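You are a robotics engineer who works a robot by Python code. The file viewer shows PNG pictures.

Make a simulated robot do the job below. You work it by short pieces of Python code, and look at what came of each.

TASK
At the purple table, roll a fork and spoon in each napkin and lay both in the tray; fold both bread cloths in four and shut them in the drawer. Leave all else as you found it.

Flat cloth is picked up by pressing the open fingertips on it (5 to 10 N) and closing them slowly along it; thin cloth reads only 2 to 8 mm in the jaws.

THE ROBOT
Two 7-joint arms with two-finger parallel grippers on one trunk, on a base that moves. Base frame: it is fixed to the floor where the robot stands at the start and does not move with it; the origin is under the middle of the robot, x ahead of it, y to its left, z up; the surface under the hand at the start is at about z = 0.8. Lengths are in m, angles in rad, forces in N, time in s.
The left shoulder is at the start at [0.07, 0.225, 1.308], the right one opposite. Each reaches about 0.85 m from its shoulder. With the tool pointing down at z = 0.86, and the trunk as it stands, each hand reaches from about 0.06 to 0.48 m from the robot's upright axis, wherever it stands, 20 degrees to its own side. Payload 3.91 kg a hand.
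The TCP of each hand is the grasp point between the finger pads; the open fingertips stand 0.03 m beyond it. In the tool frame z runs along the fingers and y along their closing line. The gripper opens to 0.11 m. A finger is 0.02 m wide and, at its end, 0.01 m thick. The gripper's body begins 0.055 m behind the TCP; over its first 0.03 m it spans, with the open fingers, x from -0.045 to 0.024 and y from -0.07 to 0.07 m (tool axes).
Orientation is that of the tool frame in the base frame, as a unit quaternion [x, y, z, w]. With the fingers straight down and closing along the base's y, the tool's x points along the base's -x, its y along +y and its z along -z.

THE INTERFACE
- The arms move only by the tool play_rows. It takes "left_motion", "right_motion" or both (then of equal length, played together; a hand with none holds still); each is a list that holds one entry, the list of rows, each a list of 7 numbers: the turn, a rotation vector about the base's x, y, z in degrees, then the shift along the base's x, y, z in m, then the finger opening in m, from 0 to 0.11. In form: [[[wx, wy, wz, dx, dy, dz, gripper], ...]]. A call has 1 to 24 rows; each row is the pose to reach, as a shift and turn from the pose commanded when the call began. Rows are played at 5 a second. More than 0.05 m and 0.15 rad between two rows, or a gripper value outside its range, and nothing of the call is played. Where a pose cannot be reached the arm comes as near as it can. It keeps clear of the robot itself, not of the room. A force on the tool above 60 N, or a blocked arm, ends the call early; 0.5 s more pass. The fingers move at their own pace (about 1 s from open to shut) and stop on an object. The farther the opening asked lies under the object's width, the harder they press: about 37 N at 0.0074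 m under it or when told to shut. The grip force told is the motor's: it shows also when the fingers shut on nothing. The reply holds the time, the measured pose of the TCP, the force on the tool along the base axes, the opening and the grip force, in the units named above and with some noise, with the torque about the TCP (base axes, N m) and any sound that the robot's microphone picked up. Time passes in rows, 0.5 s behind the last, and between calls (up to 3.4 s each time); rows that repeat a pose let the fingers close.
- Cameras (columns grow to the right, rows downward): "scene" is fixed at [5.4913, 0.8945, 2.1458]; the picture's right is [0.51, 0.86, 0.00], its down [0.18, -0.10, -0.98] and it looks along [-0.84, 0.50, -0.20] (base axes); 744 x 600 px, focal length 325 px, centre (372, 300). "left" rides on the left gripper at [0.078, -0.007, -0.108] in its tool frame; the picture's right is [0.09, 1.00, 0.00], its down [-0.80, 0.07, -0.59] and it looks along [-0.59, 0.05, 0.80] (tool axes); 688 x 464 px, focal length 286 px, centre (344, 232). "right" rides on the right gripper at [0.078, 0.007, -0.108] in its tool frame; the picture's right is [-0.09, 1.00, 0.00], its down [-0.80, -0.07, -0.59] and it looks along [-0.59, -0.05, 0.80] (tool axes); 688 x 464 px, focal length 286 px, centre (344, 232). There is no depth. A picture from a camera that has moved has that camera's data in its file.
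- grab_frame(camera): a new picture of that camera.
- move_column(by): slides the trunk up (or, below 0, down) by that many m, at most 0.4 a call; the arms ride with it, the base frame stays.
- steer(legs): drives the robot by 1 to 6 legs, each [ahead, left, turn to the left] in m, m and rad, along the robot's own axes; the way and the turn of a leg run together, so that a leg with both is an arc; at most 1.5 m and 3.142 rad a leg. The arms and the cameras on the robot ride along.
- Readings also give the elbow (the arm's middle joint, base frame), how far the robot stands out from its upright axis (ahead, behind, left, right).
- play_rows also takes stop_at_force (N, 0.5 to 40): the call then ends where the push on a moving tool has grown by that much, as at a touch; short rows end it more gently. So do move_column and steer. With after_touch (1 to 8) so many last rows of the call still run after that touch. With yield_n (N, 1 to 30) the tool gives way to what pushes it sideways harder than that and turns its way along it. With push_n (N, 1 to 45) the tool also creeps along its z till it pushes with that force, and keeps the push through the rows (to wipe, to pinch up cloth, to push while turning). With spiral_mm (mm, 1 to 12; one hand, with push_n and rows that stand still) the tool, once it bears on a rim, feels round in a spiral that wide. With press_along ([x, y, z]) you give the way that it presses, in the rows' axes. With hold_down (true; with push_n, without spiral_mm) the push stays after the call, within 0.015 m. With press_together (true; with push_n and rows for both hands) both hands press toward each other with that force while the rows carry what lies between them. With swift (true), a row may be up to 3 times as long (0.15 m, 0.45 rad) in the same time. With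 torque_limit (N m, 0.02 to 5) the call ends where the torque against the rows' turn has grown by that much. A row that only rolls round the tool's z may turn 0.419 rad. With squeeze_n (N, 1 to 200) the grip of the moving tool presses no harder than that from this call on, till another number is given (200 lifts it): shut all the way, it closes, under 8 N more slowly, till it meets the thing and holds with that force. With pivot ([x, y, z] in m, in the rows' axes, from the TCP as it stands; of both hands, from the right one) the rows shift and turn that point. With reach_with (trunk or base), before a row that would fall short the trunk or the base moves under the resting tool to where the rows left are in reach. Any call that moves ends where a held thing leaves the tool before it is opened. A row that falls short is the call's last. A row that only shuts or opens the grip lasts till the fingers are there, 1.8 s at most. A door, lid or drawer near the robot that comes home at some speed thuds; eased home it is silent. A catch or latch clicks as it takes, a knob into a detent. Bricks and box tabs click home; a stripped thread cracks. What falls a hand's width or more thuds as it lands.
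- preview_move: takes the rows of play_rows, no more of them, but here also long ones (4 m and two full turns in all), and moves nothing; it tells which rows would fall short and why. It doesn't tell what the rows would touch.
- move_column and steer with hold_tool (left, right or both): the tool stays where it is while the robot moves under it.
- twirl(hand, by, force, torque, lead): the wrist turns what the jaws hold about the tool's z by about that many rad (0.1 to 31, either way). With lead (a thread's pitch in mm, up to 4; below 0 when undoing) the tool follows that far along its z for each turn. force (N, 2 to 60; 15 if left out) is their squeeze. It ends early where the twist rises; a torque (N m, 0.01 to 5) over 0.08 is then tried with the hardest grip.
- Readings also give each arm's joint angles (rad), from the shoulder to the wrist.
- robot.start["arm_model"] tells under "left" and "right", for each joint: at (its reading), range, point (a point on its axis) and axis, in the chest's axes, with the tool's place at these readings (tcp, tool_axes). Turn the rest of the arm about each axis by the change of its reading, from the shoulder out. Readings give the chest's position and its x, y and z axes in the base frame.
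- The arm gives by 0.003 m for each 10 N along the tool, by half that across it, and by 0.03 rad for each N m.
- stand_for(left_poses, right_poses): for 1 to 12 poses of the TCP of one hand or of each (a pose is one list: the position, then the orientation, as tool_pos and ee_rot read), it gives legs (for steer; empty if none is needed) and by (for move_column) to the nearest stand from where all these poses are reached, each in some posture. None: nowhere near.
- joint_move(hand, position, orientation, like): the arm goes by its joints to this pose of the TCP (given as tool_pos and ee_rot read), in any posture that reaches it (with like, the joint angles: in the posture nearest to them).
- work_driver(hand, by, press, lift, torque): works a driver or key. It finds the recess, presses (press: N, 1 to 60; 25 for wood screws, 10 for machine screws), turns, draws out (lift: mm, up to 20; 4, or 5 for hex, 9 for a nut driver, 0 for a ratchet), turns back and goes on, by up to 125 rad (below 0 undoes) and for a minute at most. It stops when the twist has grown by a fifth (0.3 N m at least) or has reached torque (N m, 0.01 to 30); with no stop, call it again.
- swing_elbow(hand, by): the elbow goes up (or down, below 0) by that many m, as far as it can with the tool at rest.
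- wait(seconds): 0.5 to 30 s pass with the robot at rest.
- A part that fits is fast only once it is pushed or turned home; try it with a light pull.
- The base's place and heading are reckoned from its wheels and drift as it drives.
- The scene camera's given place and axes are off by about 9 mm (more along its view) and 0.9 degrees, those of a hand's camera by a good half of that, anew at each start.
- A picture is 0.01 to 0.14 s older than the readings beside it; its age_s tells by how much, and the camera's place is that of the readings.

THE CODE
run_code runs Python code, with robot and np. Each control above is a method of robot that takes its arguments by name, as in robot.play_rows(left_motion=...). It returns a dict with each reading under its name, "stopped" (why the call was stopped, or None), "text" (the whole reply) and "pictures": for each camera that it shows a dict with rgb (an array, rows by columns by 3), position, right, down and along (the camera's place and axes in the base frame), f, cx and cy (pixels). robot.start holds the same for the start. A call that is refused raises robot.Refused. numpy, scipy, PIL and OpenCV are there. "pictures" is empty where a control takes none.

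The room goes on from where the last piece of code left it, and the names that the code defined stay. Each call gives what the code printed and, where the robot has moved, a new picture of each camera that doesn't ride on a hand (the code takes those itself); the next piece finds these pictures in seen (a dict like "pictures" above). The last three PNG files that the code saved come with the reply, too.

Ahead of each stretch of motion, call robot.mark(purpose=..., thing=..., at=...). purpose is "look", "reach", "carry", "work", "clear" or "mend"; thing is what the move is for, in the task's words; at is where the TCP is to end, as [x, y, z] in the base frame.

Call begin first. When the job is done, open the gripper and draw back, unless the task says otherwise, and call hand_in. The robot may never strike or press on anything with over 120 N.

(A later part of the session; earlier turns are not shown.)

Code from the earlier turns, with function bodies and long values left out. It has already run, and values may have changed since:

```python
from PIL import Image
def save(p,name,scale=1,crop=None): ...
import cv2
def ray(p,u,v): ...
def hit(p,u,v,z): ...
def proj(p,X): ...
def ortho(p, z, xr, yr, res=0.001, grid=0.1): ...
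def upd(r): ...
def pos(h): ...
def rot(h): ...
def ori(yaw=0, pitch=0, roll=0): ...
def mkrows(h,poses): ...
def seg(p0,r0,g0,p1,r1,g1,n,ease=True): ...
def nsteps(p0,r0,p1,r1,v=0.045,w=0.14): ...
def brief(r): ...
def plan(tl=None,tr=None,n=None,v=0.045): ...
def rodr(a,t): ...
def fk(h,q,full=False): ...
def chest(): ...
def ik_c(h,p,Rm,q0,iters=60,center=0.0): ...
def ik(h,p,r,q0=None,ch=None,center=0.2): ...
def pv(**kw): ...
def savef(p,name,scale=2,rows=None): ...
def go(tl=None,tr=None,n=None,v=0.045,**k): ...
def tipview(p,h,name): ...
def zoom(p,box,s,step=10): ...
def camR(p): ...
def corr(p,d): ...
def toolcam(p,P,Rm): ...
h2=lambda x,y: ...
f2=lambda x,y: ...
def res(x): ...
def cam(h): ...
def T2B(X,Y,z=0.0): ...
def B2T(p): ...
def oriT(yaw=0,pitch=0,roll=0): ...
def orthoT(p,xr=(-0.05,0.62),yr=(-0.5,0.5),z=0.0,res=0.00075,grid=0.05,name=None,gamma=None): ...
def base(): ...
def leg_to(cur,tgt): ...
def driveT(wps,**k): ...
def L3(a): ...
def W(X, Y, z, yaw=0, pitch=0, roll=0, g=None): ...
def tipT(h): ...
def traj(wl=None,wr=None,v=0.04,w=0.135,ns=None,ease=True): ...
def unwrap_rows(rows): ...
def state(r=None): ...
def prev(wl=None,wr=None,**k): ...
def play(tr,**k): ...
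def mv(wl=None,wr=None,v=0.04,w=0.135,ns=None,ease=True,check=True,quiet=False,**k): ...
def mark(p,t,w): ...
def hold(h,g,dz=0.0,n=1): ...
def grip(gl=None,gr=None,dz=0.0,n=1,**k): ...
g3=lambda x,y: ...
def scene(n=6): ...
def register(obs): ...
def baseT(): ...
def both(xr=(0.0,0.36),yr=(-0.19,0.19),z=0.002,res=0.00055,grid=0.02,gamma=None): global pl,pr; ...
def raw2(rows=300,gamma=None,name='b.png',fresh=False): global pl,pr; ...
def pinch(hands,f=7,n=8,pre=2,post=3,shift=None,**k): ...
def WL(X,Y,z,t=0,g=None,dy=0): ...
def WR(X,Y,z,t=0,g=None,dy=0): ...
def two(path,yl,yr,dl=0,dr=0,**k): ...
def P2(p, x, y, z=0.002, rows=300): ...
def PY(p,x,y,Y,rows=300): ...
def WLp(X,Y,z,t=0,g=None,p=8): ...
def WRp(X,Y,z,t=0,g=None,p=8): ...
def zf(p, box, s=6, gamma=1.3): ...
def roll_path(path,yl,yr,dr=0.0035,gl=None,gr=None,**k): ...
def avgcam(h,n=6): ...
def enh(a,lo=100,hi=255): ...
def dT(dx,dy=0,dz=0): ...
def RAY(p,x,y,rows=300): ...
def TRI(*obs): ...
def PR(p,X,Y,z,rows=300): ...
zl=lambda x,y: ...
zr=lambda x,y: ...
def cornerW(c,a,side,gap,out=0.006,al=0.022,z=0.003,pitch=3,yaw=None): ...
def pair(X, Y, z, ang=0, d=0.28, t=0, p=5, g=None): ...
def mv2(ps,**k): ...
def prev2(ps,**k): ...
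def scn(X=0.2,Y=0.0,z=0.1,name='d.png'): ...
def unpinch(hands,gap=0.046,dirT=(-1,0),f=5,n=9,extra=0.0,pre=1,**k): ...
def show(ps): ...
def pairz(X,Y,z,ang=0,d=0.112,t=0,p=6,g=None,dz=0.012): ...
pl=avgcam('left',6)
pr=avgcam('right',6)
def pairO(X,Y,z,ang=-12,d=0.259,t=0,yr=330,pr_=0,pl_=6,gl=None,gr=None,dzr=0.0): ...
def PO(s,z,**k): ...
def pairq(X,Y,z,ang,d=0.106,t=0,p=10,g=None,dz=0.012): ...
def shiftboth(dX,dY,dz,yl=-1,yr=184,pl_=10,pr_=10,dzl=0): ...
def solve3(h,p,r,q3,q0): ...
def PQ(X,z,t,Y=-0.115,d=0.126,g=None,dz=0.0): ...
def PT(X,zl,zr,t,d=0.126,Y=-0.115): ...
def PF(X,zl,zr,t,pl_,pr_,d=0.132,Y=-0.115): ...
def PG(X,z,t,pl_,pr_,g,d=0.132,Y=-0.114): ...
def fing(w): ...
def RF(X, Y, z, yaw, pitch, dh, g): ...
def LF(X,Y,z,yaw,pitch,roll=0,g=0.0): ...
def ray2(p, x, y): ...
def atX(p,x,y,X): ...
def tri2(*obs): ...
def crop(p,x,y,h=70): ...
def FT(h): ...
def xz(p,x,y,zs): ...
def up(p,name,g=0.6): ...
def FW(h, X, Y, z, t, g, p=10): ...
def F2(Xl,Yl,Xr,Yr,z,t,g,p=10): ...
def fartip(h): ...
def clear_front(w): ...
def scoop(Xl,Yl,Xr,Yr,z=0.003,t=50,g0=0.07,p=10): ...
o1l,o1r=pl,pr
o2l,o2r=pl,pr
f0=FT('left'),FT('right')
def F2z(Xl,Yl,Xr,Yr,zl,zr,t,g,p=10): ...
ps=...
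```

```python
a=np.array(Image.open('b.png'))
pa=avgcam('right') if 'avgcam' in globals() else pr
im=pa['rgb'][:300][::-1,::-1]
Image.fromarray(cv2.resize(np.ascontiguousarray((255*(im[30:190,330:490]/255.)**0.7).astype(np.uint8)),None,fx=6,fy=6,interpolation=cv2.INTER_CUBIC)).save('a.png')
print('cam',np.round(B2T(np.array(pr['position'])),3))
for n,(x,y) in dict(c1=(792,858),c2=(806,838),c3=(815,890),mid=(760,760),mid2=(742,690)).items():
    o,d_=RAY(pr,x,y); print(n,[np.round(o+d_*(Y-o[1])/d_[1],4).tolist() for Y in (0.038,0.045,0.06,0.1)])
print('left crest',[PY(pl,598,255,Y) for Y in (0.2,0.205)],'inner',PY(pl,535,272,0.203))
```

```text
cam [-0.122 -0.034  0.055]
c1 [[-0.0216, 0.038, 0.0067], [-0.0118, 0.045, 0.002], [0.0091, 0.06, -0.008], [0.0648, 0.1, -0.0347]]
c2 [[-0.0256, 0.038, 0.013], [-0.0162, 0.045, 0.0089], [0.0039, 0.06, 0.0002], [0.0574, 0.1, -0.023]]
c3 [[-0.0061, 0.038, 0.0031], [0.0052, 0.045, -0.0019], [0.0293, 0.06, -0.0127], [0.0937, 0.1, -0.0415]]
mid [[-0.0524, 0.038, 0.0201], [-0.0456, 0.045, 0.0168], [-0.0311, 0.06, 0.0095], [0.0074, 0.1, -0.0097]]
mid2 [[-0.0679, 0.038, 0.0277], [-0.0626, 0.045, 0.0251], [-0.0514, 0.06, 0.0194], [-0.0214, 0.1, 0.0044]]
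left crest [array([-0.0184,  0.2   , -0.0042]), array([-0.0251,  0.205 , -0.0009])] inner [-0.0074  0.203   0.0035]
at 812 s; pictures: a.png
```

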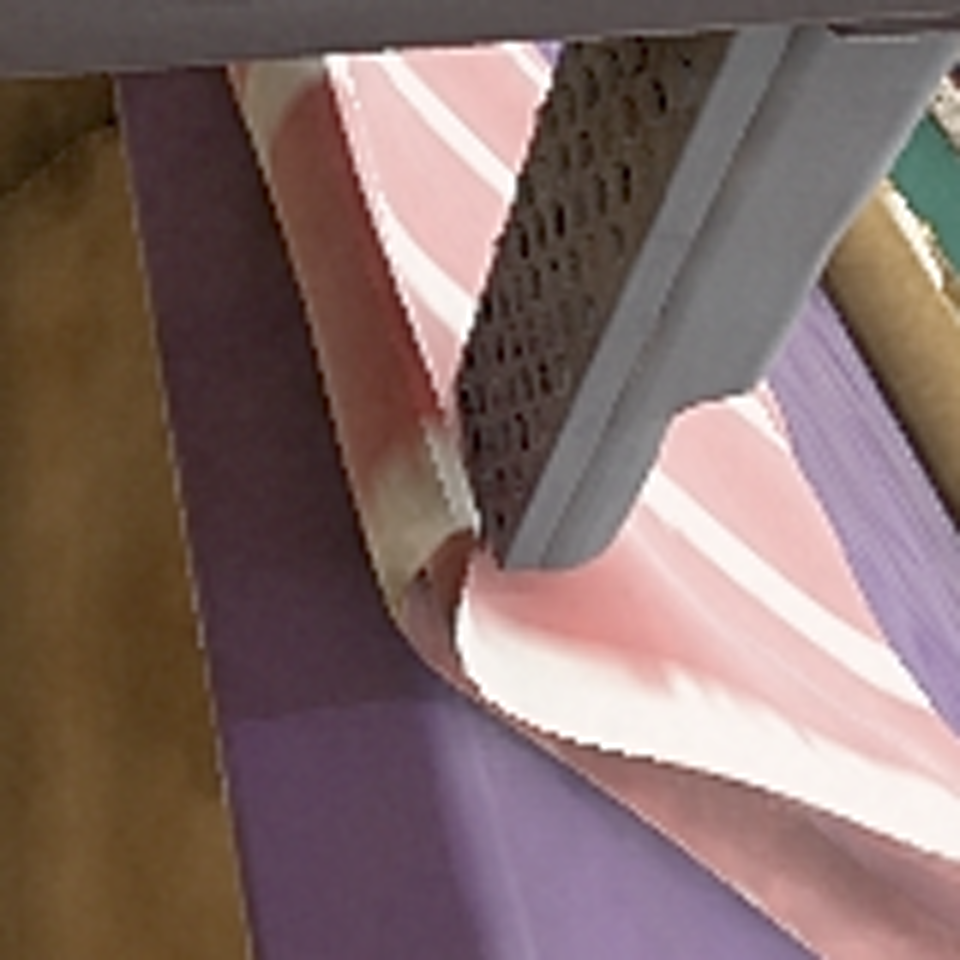

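```python
tr=scoop(0.003,0.180,0.003,0.064,z=0.0032)
mark('reach','red bread cloth',tr['left'][-1])
r=play(tr); state(r)
print(fartip('left'),fartip('right'),FT('left'),FT('right'))
raw2(fresh=True,name='b.png')
```

```text
t=816.4 stop=None
 l tip=[-0.0078, 0.1806, 0.0065] ypr=[-98.0, 6.1, 50.2] F=[-1.4, -0.2, 6.3] gap=0.0049 grip=22.3 q=[0.97, 0.61, -2.16, 1.74, 0.54, -0.92, -0.01]
 r tip=[-0.0073, 0.0635, 0.0077] ypr=[97.4, 6.6, -50.3] F=[-2.1, 1.1, 0.7] gap=0.0047 grip=22.9 q=[1.01, 0.54, -2.2, 1.72, 0.51, -0.98, 0.07]
 note: ['stops so far: 1']
(array([-0.0062,  0.1806,  0.0084]), array([-0.0094,  0.1806,  0.0046])) (array([-0.0058,  0.0635,  0.0095]), array([-0.0088,  0.0635,  0.0059])) [ 1.4 -0.2  6.3] [ 1.7 -1.7  0.7]
at 816 s; pictures: scene, b.png
```

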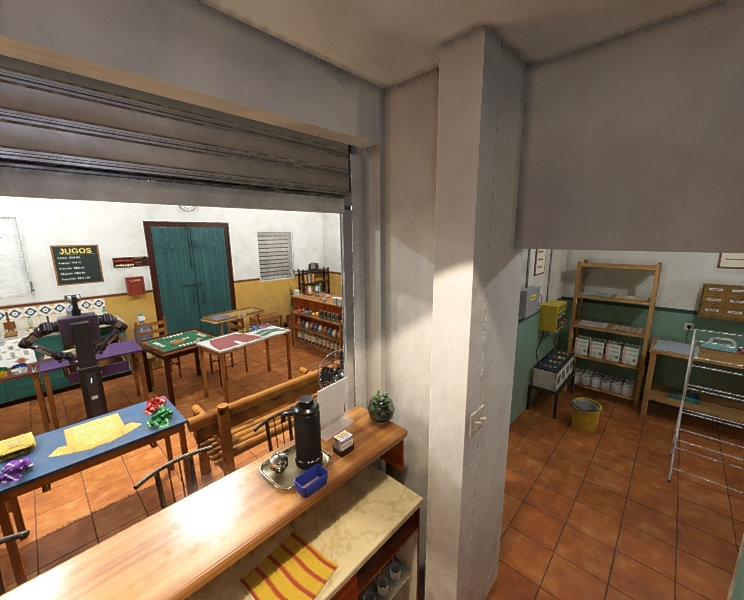

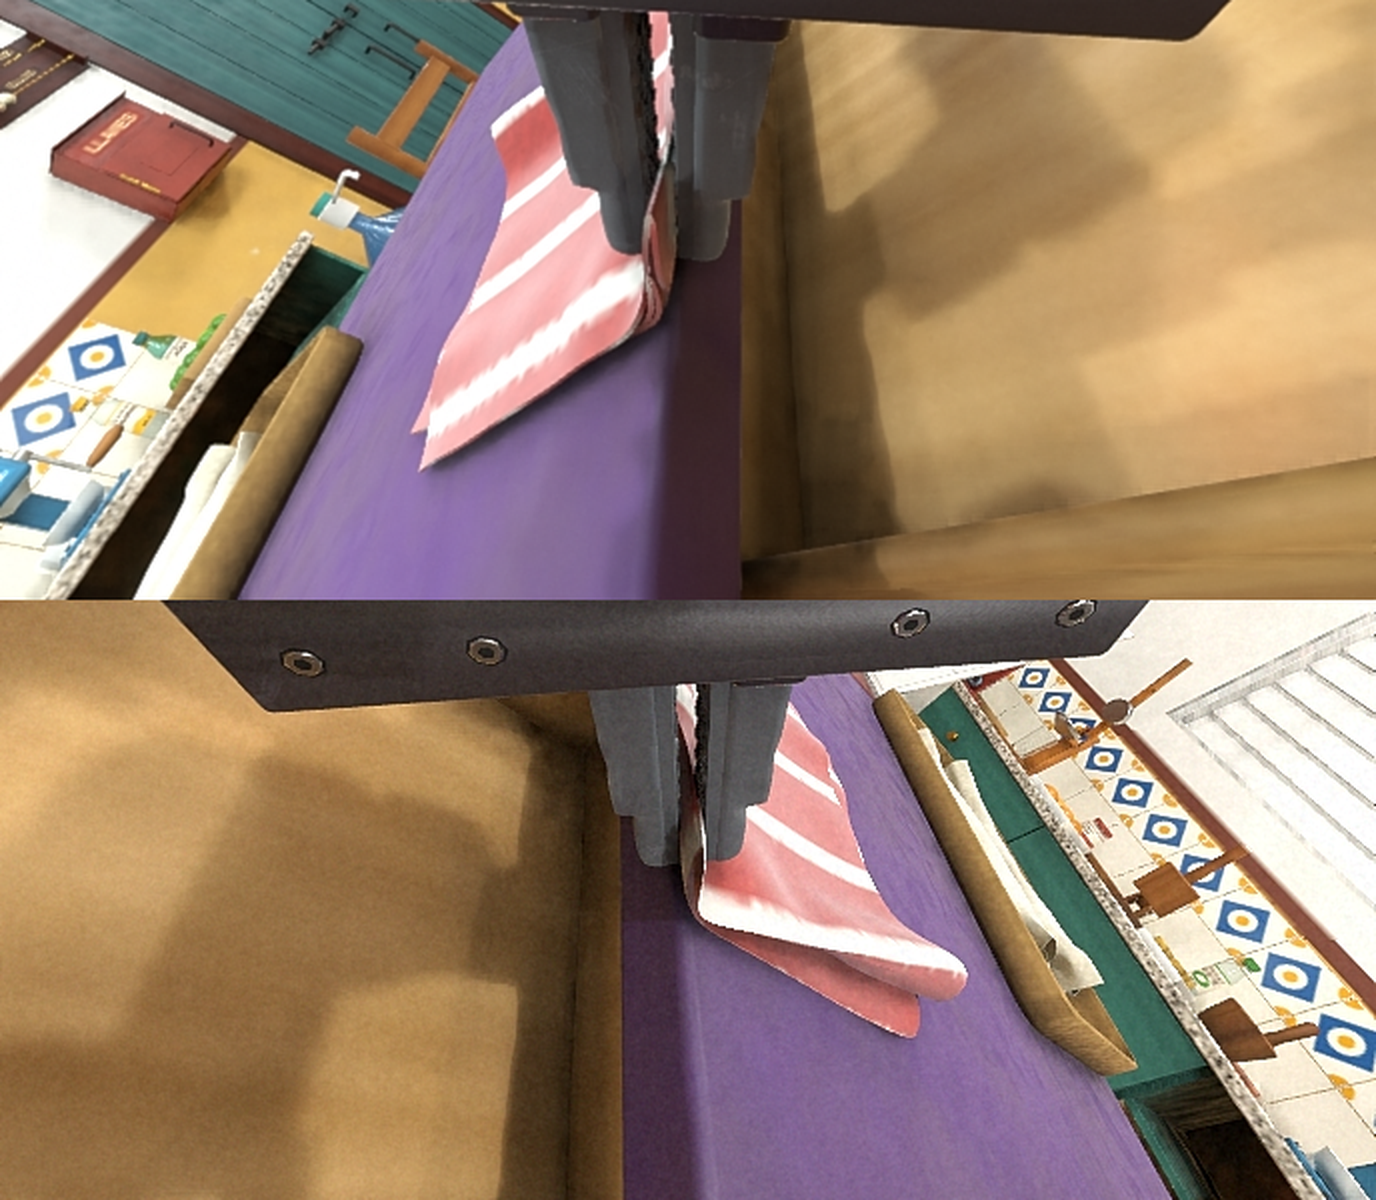

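```python
d=0.1165; Yc=0.118
ps=[PG(-0.026,0.014,48,10,10,0.0,d,0.121),PG(-0.062,-0.02,42,10,10,0.0,d,0.119),PG(-0.09,-0.058,32,10,10,0.0,d,Yc),PG(-0.106,-0.077,22,10,10,0.0,d,Yc),PG(-0.122,-0.078,15,10,10,0.0,d,Yc)]
print([clear_front(p[0]) for p in ps])
mark('carry','red bread cloth',ps[-1][0])
r=mv2(ps,v=0.011,w=0.08)
print(FT('left'),FT('right'))
raw2(fresh=True,name='b.png')
both((-0.22,0.08),(-0.04,0.26),-0.12,0.00043,0.02)
```

```text
[np.float64(0.0898), np.float64(0.0512), np.float64(0.022), np.float64(0.0153), np.float64(0.0122)]
t=820.0 stop=None
 l tip=[-0.1236, 0.1768, -0.0798] ypr=[-92.3, 9.3, 14.7] F=[-2.5, 1.0, 0.2] gap=0.0042 grip=20.3 q=[0.7, 0.65, -1.68, 1.69, -0.51, -0.76, 0.52]
 r tip=[-0.1224, 0.0598, -0.0786] ypr=[92.7, 9.6, -15.0] F=[-2.6, 0.9, 0.1] gap=0.0046 grip=22.3 q=[0.73, 0.61, -1.71, 1.68, -0.51, -0.76, 0.56]
 note: ['stops so far: 1']
[ 2.1 -1.7  0.2] [ 2.2 -1.6  0.1]
at 820 s; pictures: scene, b.png, a.png
```

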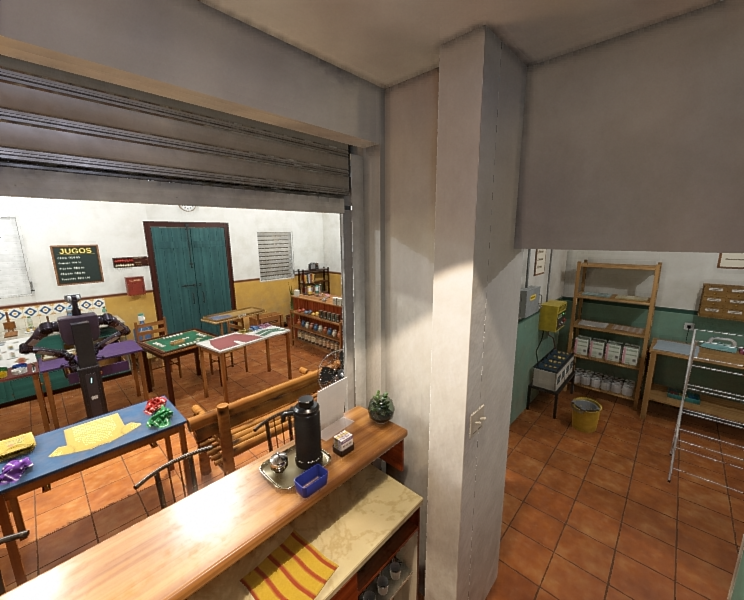

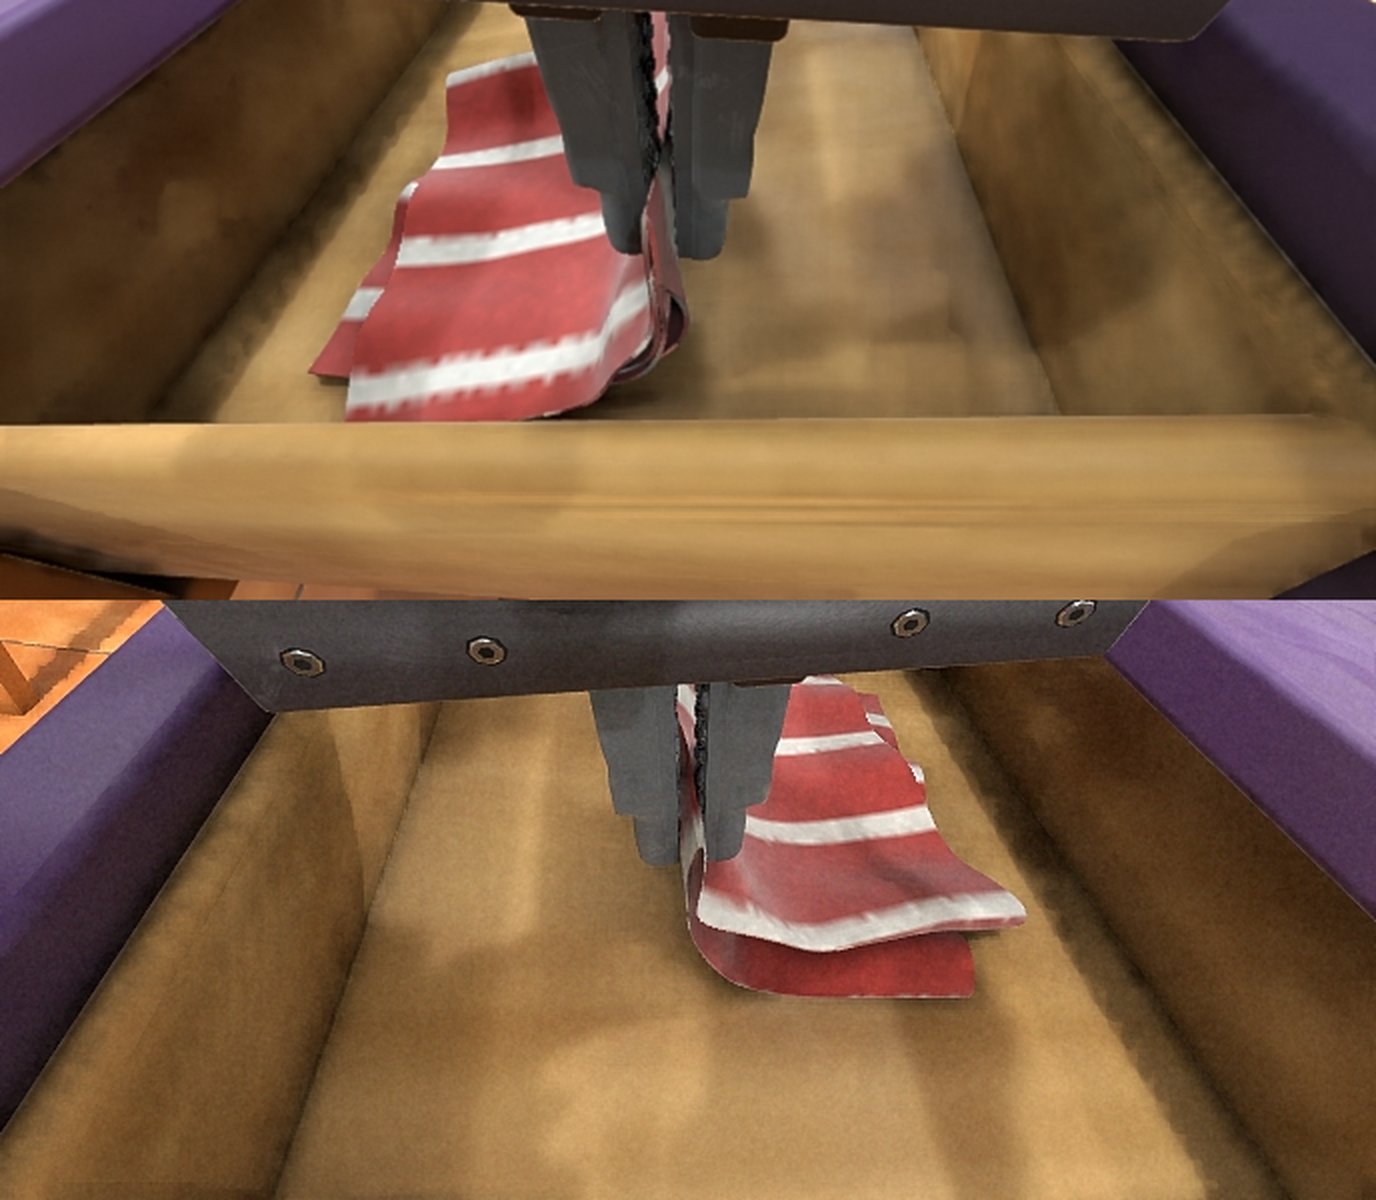

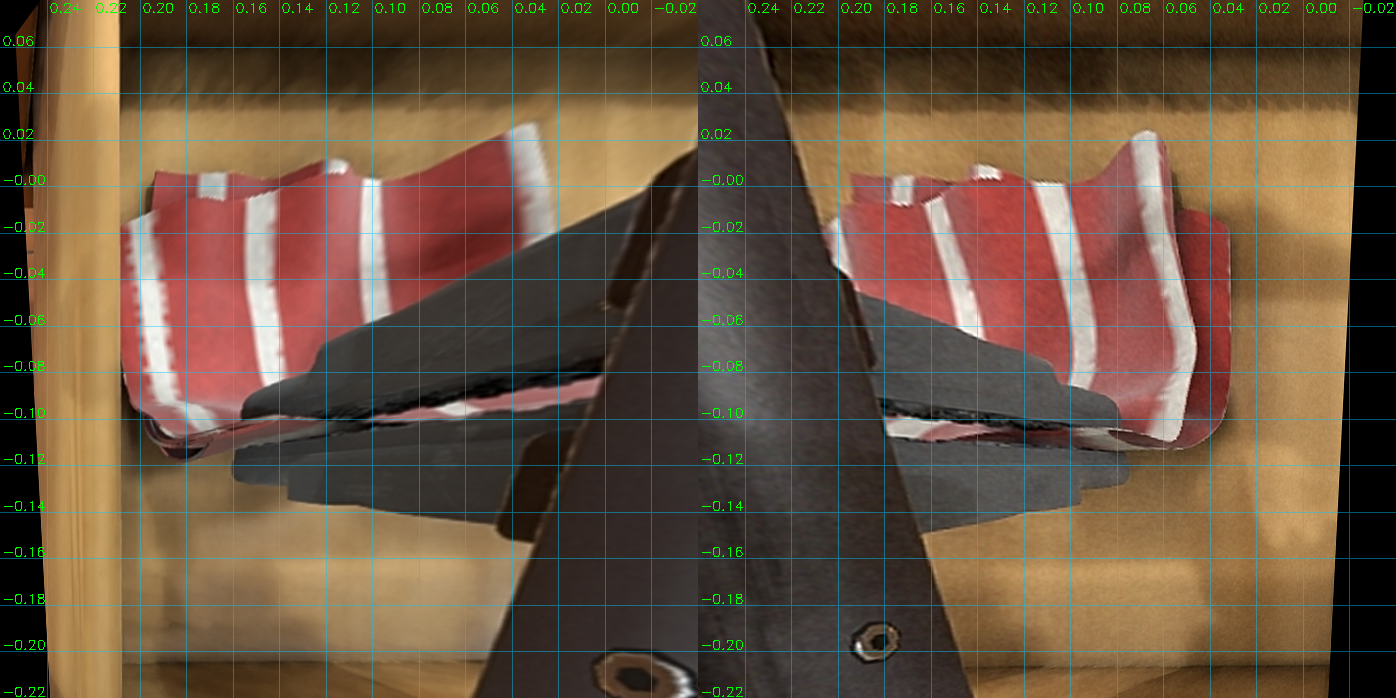

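```python
ps=[PG(-0.135,-0.079,11,10,10,0.0,d,Yc)]
mark('carry','red bread cloth',ps[-1][0])
r=mv2(ps,v=0.007,w=0.06,quiet=True)
raw2(fresh=True,name='c.png')
ps=[PG(-0.141,-0.080,10,10,10,0.018,d,Yc),PG(-0.15,-0.079,9,10,10,0.028,d,Yc),PG(-0.157,-0.06,10,10,10,0.028,d,Yc),PG(-0.159,-0.035,10,10,10,0.028,d,Yc),PG(-0.15,-0.005,10,10,10,0.03,d+0.01,Yc)]
print([clear_front(p[0]) for p in ps])
mark('clear','red bread cloth',ps[-1][0])
r=mv2(ps,ns=[3,3,3,3,2])
raw2(fresh=True,name='b.png')
both((-0.22,0.08),(-0.04,0.26),-0.12,0.00043,0.02)
```

```text
[np.float64(0.0162), np.float64(0.0139), np.float64(0.0097), np.float64(0.0194), np.float64(0.044)]
t=824.3 stop=None
 l tip=[-0.1506, 0.1809, -0.0054] ypr=[-91.7, 9.9, 10.0] F=[-2.5, 0.3, 0.7] gap=0.0295 grip=0.0 q=[0.74, 0.74, -1.54, 1.94, -0.89, -0.78, 0.8]
 r tip=[-0.1501, 0.0547, -0.0059] ypr=[91.8, 9.9, -10.2] F=[-0.3, 0.8, -2.3] gap=0.0296 grip=0.1 q=[0.74, 0.7, -1.54, 1.92, -0.9, -0.8, 0.83]
 note: ['stops so far: 1']
at 824 s; pictures: scene, c.png, b.png, a.png
```

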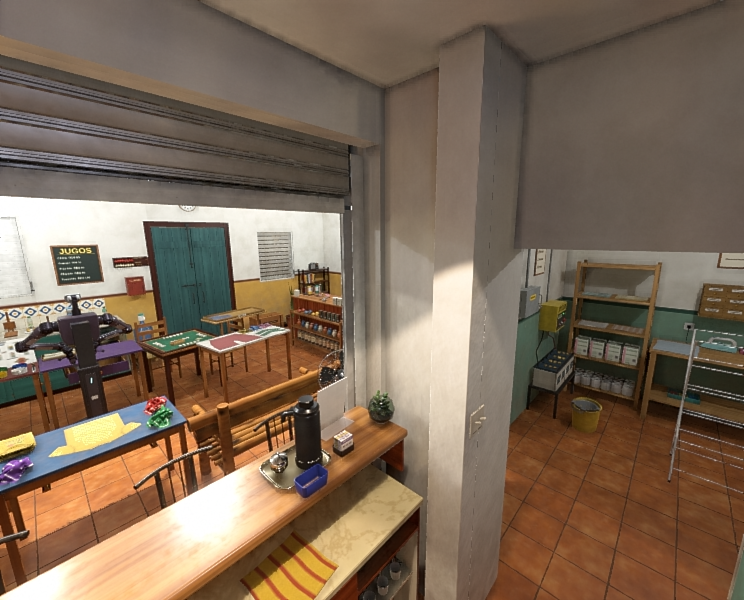

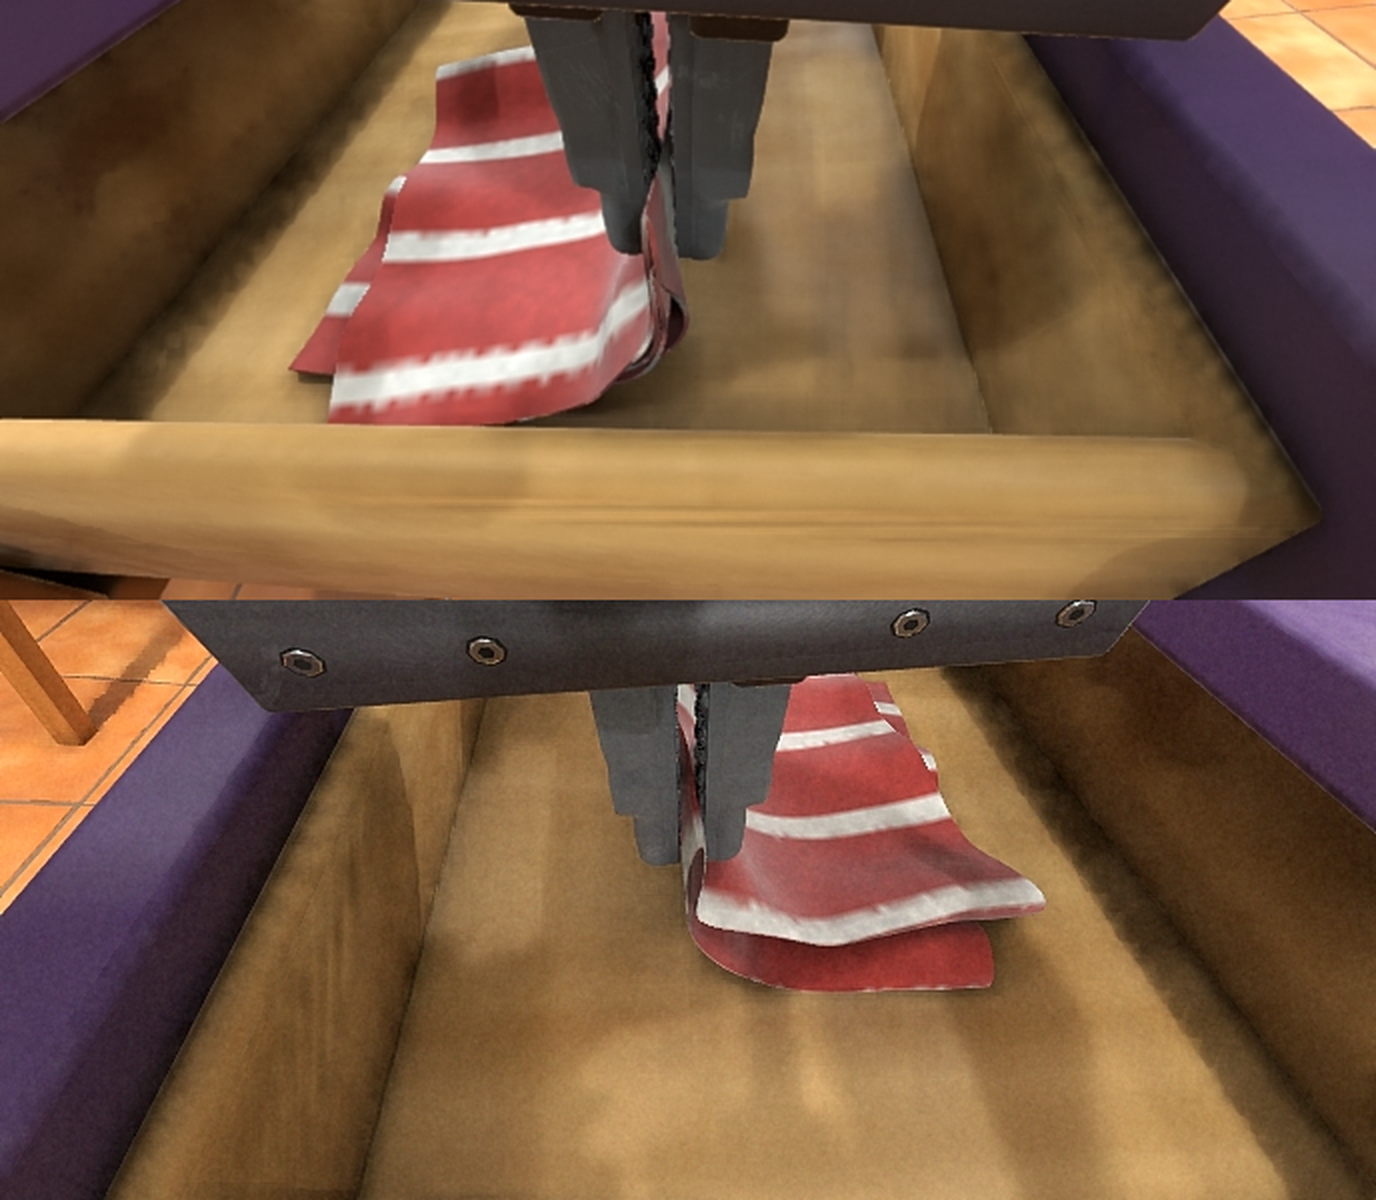

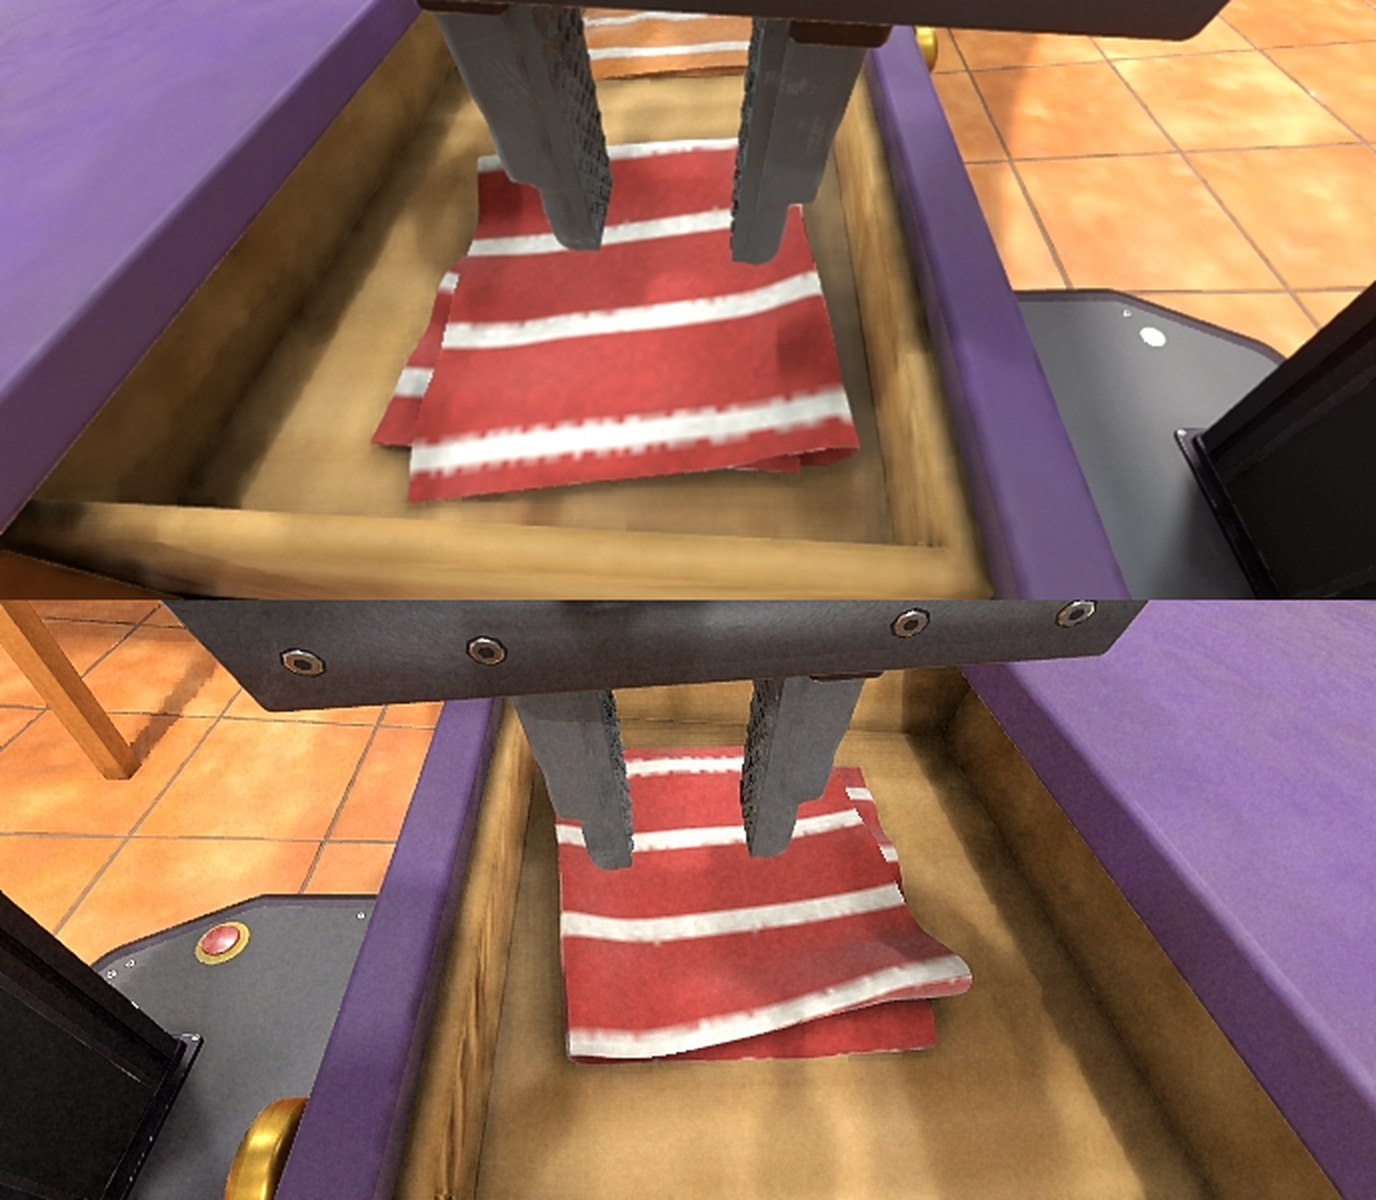

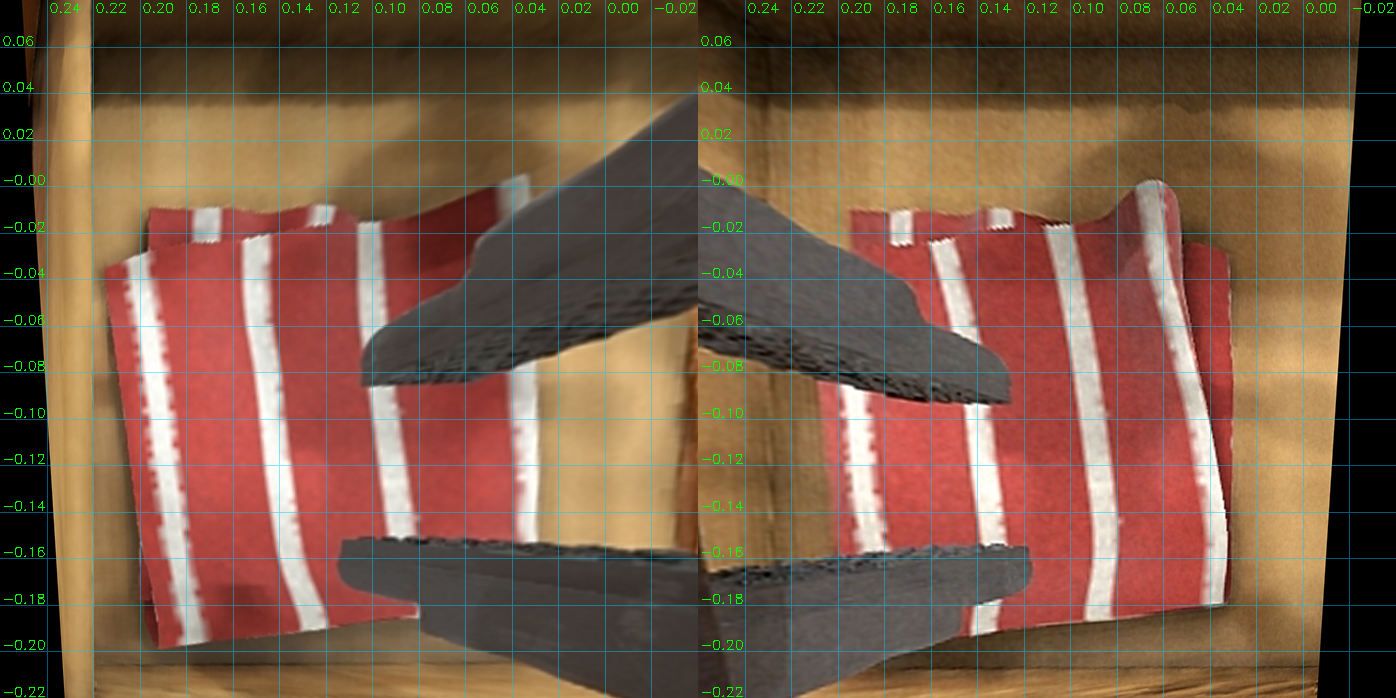

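```python
al=avgcam('left'); ar=avgcam('right')
def zc(p,x0,y0,x1,y1,k=4,g=0.65):
    im=p['rgb'][:300][::-1,::-1]; a=im[y0//2:y1//2,x0//2:x1//2]
    return cv2.resize(np.ascontiguousarray((255*(a/255.)**g).astype(np.uint8)),None,fx=k,fy=k,interpolation=cv2.INTER_CUBIC)
Image.fromarray(zc(al,340,130,900,530,5)).save('a.png')
Image.fromarray(zc(ar,720,130,1020,480,6)).save('b.png')
c=np.array(Image.open('c.png'))[150:440,480:760]
Image.fromarray(cv2.resize((255*(c/255.)**0.55).astype(np.uint8),None,fx=4,fy=4,interpolation=cv2.INTER_CUBIC)).save('d.png')
```

```text
at 824 s; pictures: a.png, b.png, d.png
```

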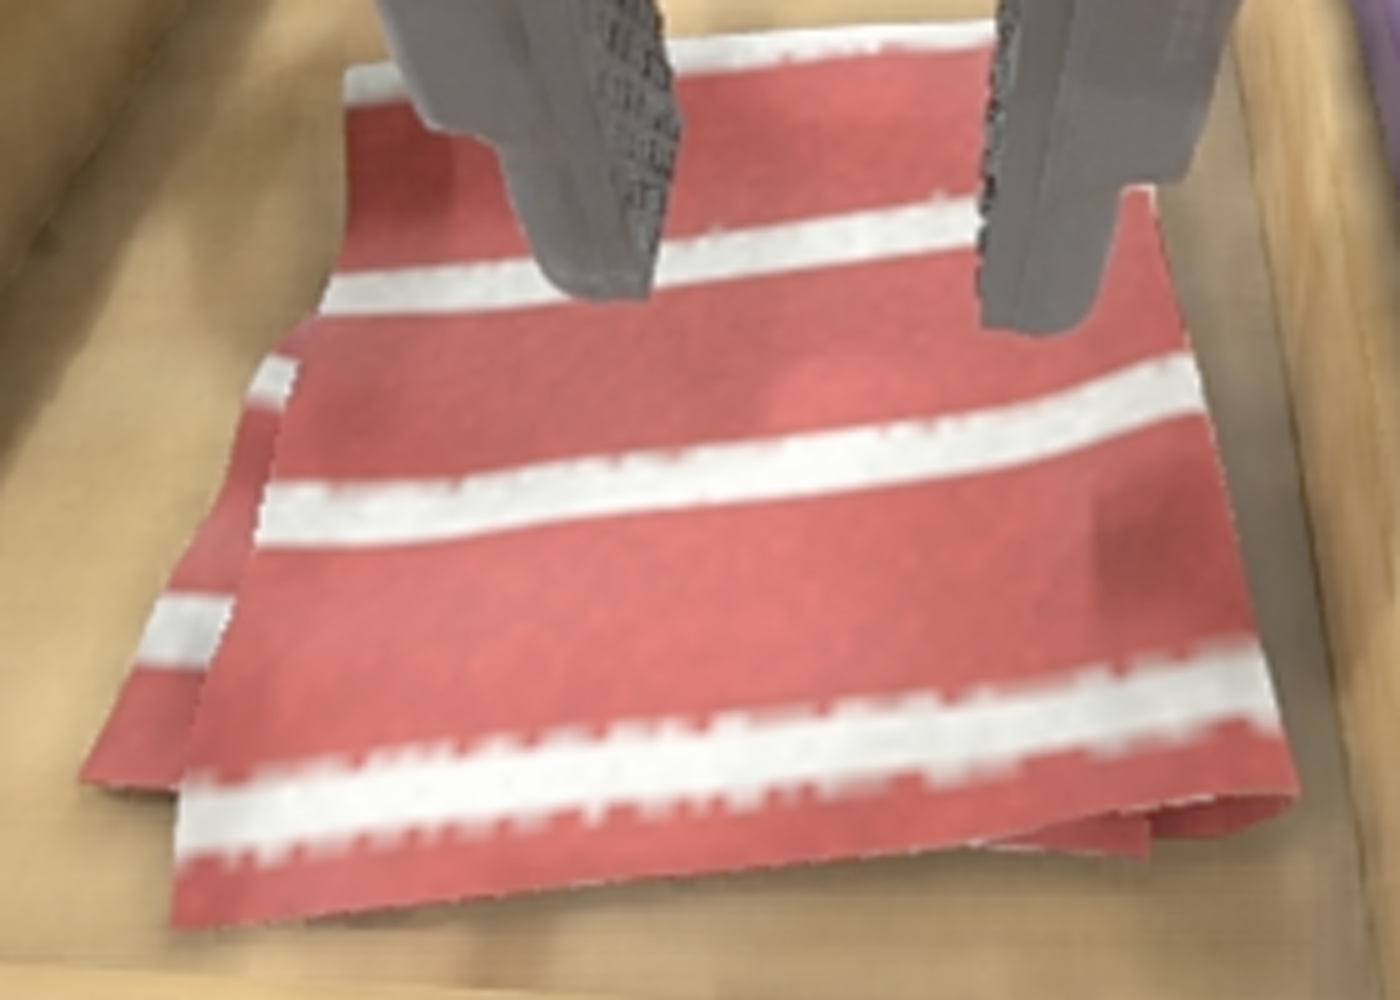

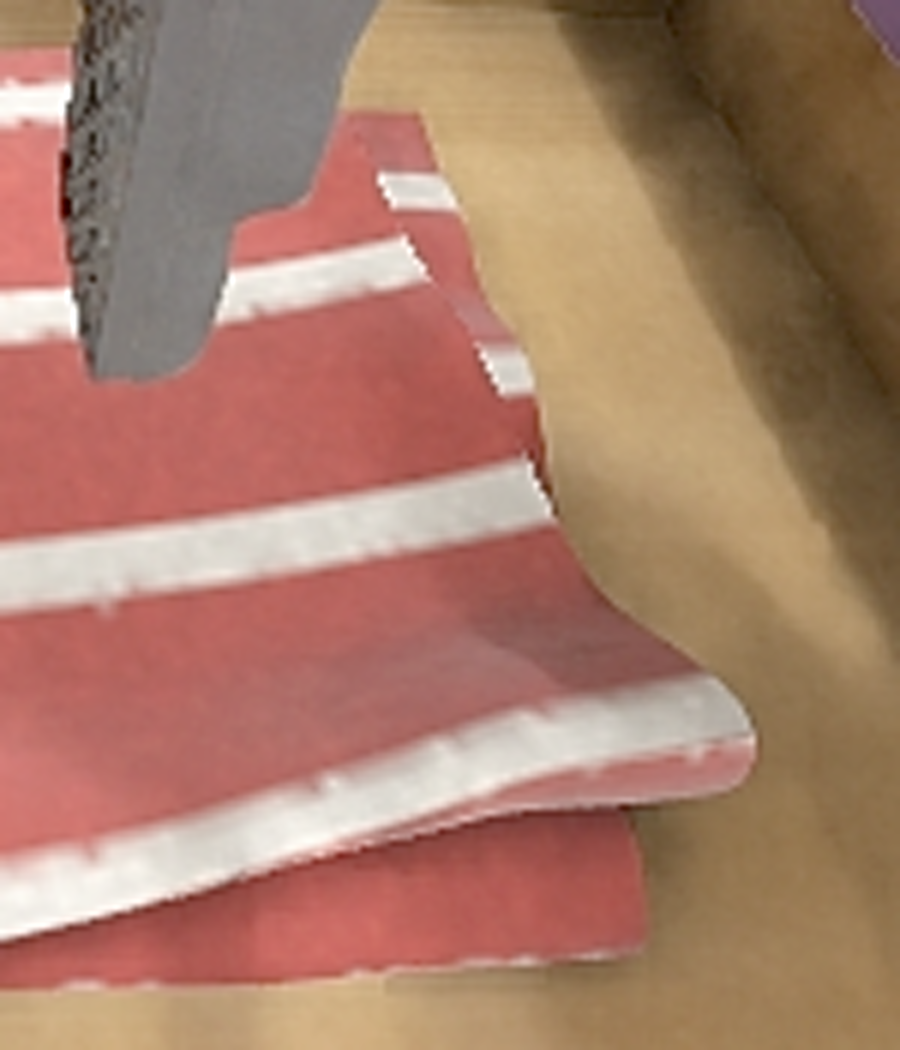

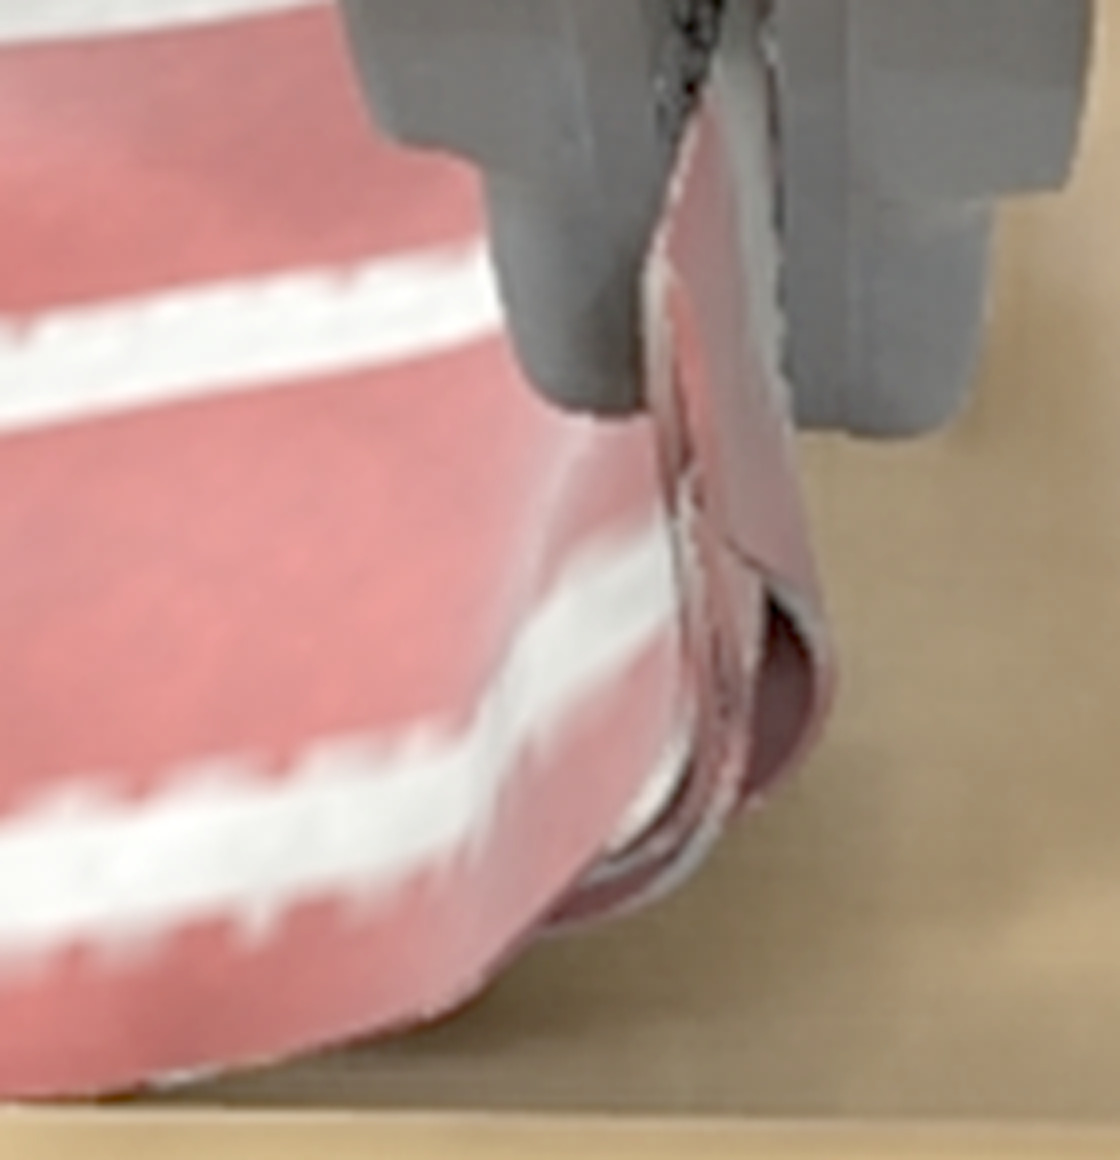

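```python
from scipy.ndimage import map_coordinates
def sample(p,P):
    B=np.array([T2B(*q) for q in P]); d_=B-np.array(p['position'])
    zc_=d_@np.array(p['along']); u_=p['cx']+p['f']*(d_@np.array(p['right']))/zc_; v_=p['cy']+p['f']*(d_@np.array(p['down']))/zc_
    return np.stack([map_coordinates(p['rgb'][...,c].astype(float),[v_,u_],order=1) for c in range(3)],-1)
def stripes(p,X,z=-0.12,yr=(0.02,0.23)):
    Ys=np.arange(yr[0],yr[1],0.0003); c=sample(p,[(X,Y,z) for Y in Ys])
    wh=(c[:,2]>0.72*c[:,0])&(c[:,2]>125); red=(c[:,0]>1.5*c[:,1])
    out=[]; i=0
    while i<len(Ys):
        if wh[i]:
            j=i
            while j<len(Ys) and wh[j]: j+=1
            if j-i>15 and red[max(0,i-14):i].any() and red[j:j+14].any(): out.append((Ys[i]+Ys[j-1])/2)
            i=j
        else: i+=1
    return out
cl,cr=B2T(np.array(al['position'])),B2T(np.array(ar['position'])); print(cl,cr)
def height(Yl,Yr,z=-0.12):
    # rays in the Y-z plane
    a=(Yl-cl[1])/(cl[2]-z); b=(Yr-cr[1])/(cr[2]-z)
    h=(Yl-Yr)/(a-b); return Yl-a*h, z+h+0.125
for X in np.arange(-0.025,-0.195,-0.01):
    L,R=stripes(al,X),stripes(ar,X); s='%.3f '%X
    for Y0 in (0.095,0.146,0.193):
        l=[y for y in L if abs(y-Y0)<0.022]; r_=[y for y in R if abs(y-Y0)<0.022]
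        s+=(' | Y%.3f h%5.1f'%(height(l[0],r_[0])[0],1000*height(l[0],r_[0])[1]) if l and r_ else ' |      --      ')
    print(s)
```

```text
[-0.1791018   0.26852584  0.10195743] [-0.1785576  -0.04326219  0.11871348]
-0.025  | Y0.102 h  6.5 | Y0.152 h  8.7 |      --      
-0.035  | Y0.101 h  5.2 | Y0.151 h  6.6 |      --      
-0.045  | Y0.100 h  4.0 | Y0.150 h  4.9 |      --      
-0.055  | Y0.098 h  3.2 | Y0.149 h  3.4 |      --      
-0.065  |      --       |      --       |      --      
-0.075  |      --       |      --       |      --      
-0.085  |      --       |      --       |      --      
-0.095  | Y0.093 h  2.3 | Y0.142 h  2.3 | Y0.192 h  5.0
-0.105  | Y0.091 h  2.3 | Y0.141 h  2.4 | Y0.191 h  5.5
-0.115  | Y0.090 h  2.3 | Y0.140 h  2.4 | Y0.189 h  5.9
-0.125  | Y0.089 h  2.4 | Y0.139 h  2.5 | Y0.188 h  6.2
-0.135  | Y0.088 h  2.7 | Y0.138 h  2.3 | Y0.187 h  6.5
-0.145  | Y0.086 h  2.8 | Y0.136 h  2.8 | Y0.185 h  5.8
-0.155  |      --       |      --       | Y0.184 h  5.2
-0.165  |      --       |      --       |      --      
-0.175  |      --       |      --       |      --      
-0.185  |      --       | Y0.131 h 12.7 |      --
at 824 s; pictures: none, as the robot has not moved
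```

```python
print('red stripe inner end',TRI((al,478,172),(ar,950,956)))
print('red B2 corner',TRI((al,372,441),(ar,859,768)))
print('red hump stripe',TRI((al,441,281),(ar,897,852)))
Image.fromarray(np.hstack([zc(o1l,400,60,660,320,5),zc(o1r,780,260,1040,520,5)])).save('a.png')
Image.fromarray(zc(o2l,580,0,960,140,6)).save('b.png')
Image.fromarray(zc(o1l,380,320,900,500,5)).save('d.png')
```

```text
red stripe inner end (array([-0.0146,  0.0639, -0.1031]), array([0.0016, 0.0016]))
red B2 corner (array([-0.0099,  0.1952, -0.1204]), array([0.0005, 0.0005]))
red hump stripe (array([-0.0135,  0.1259, -0.1129]), array([0.0004, 0.0004]))
at 824 s; pictures: a.png, b.png, d.png
```

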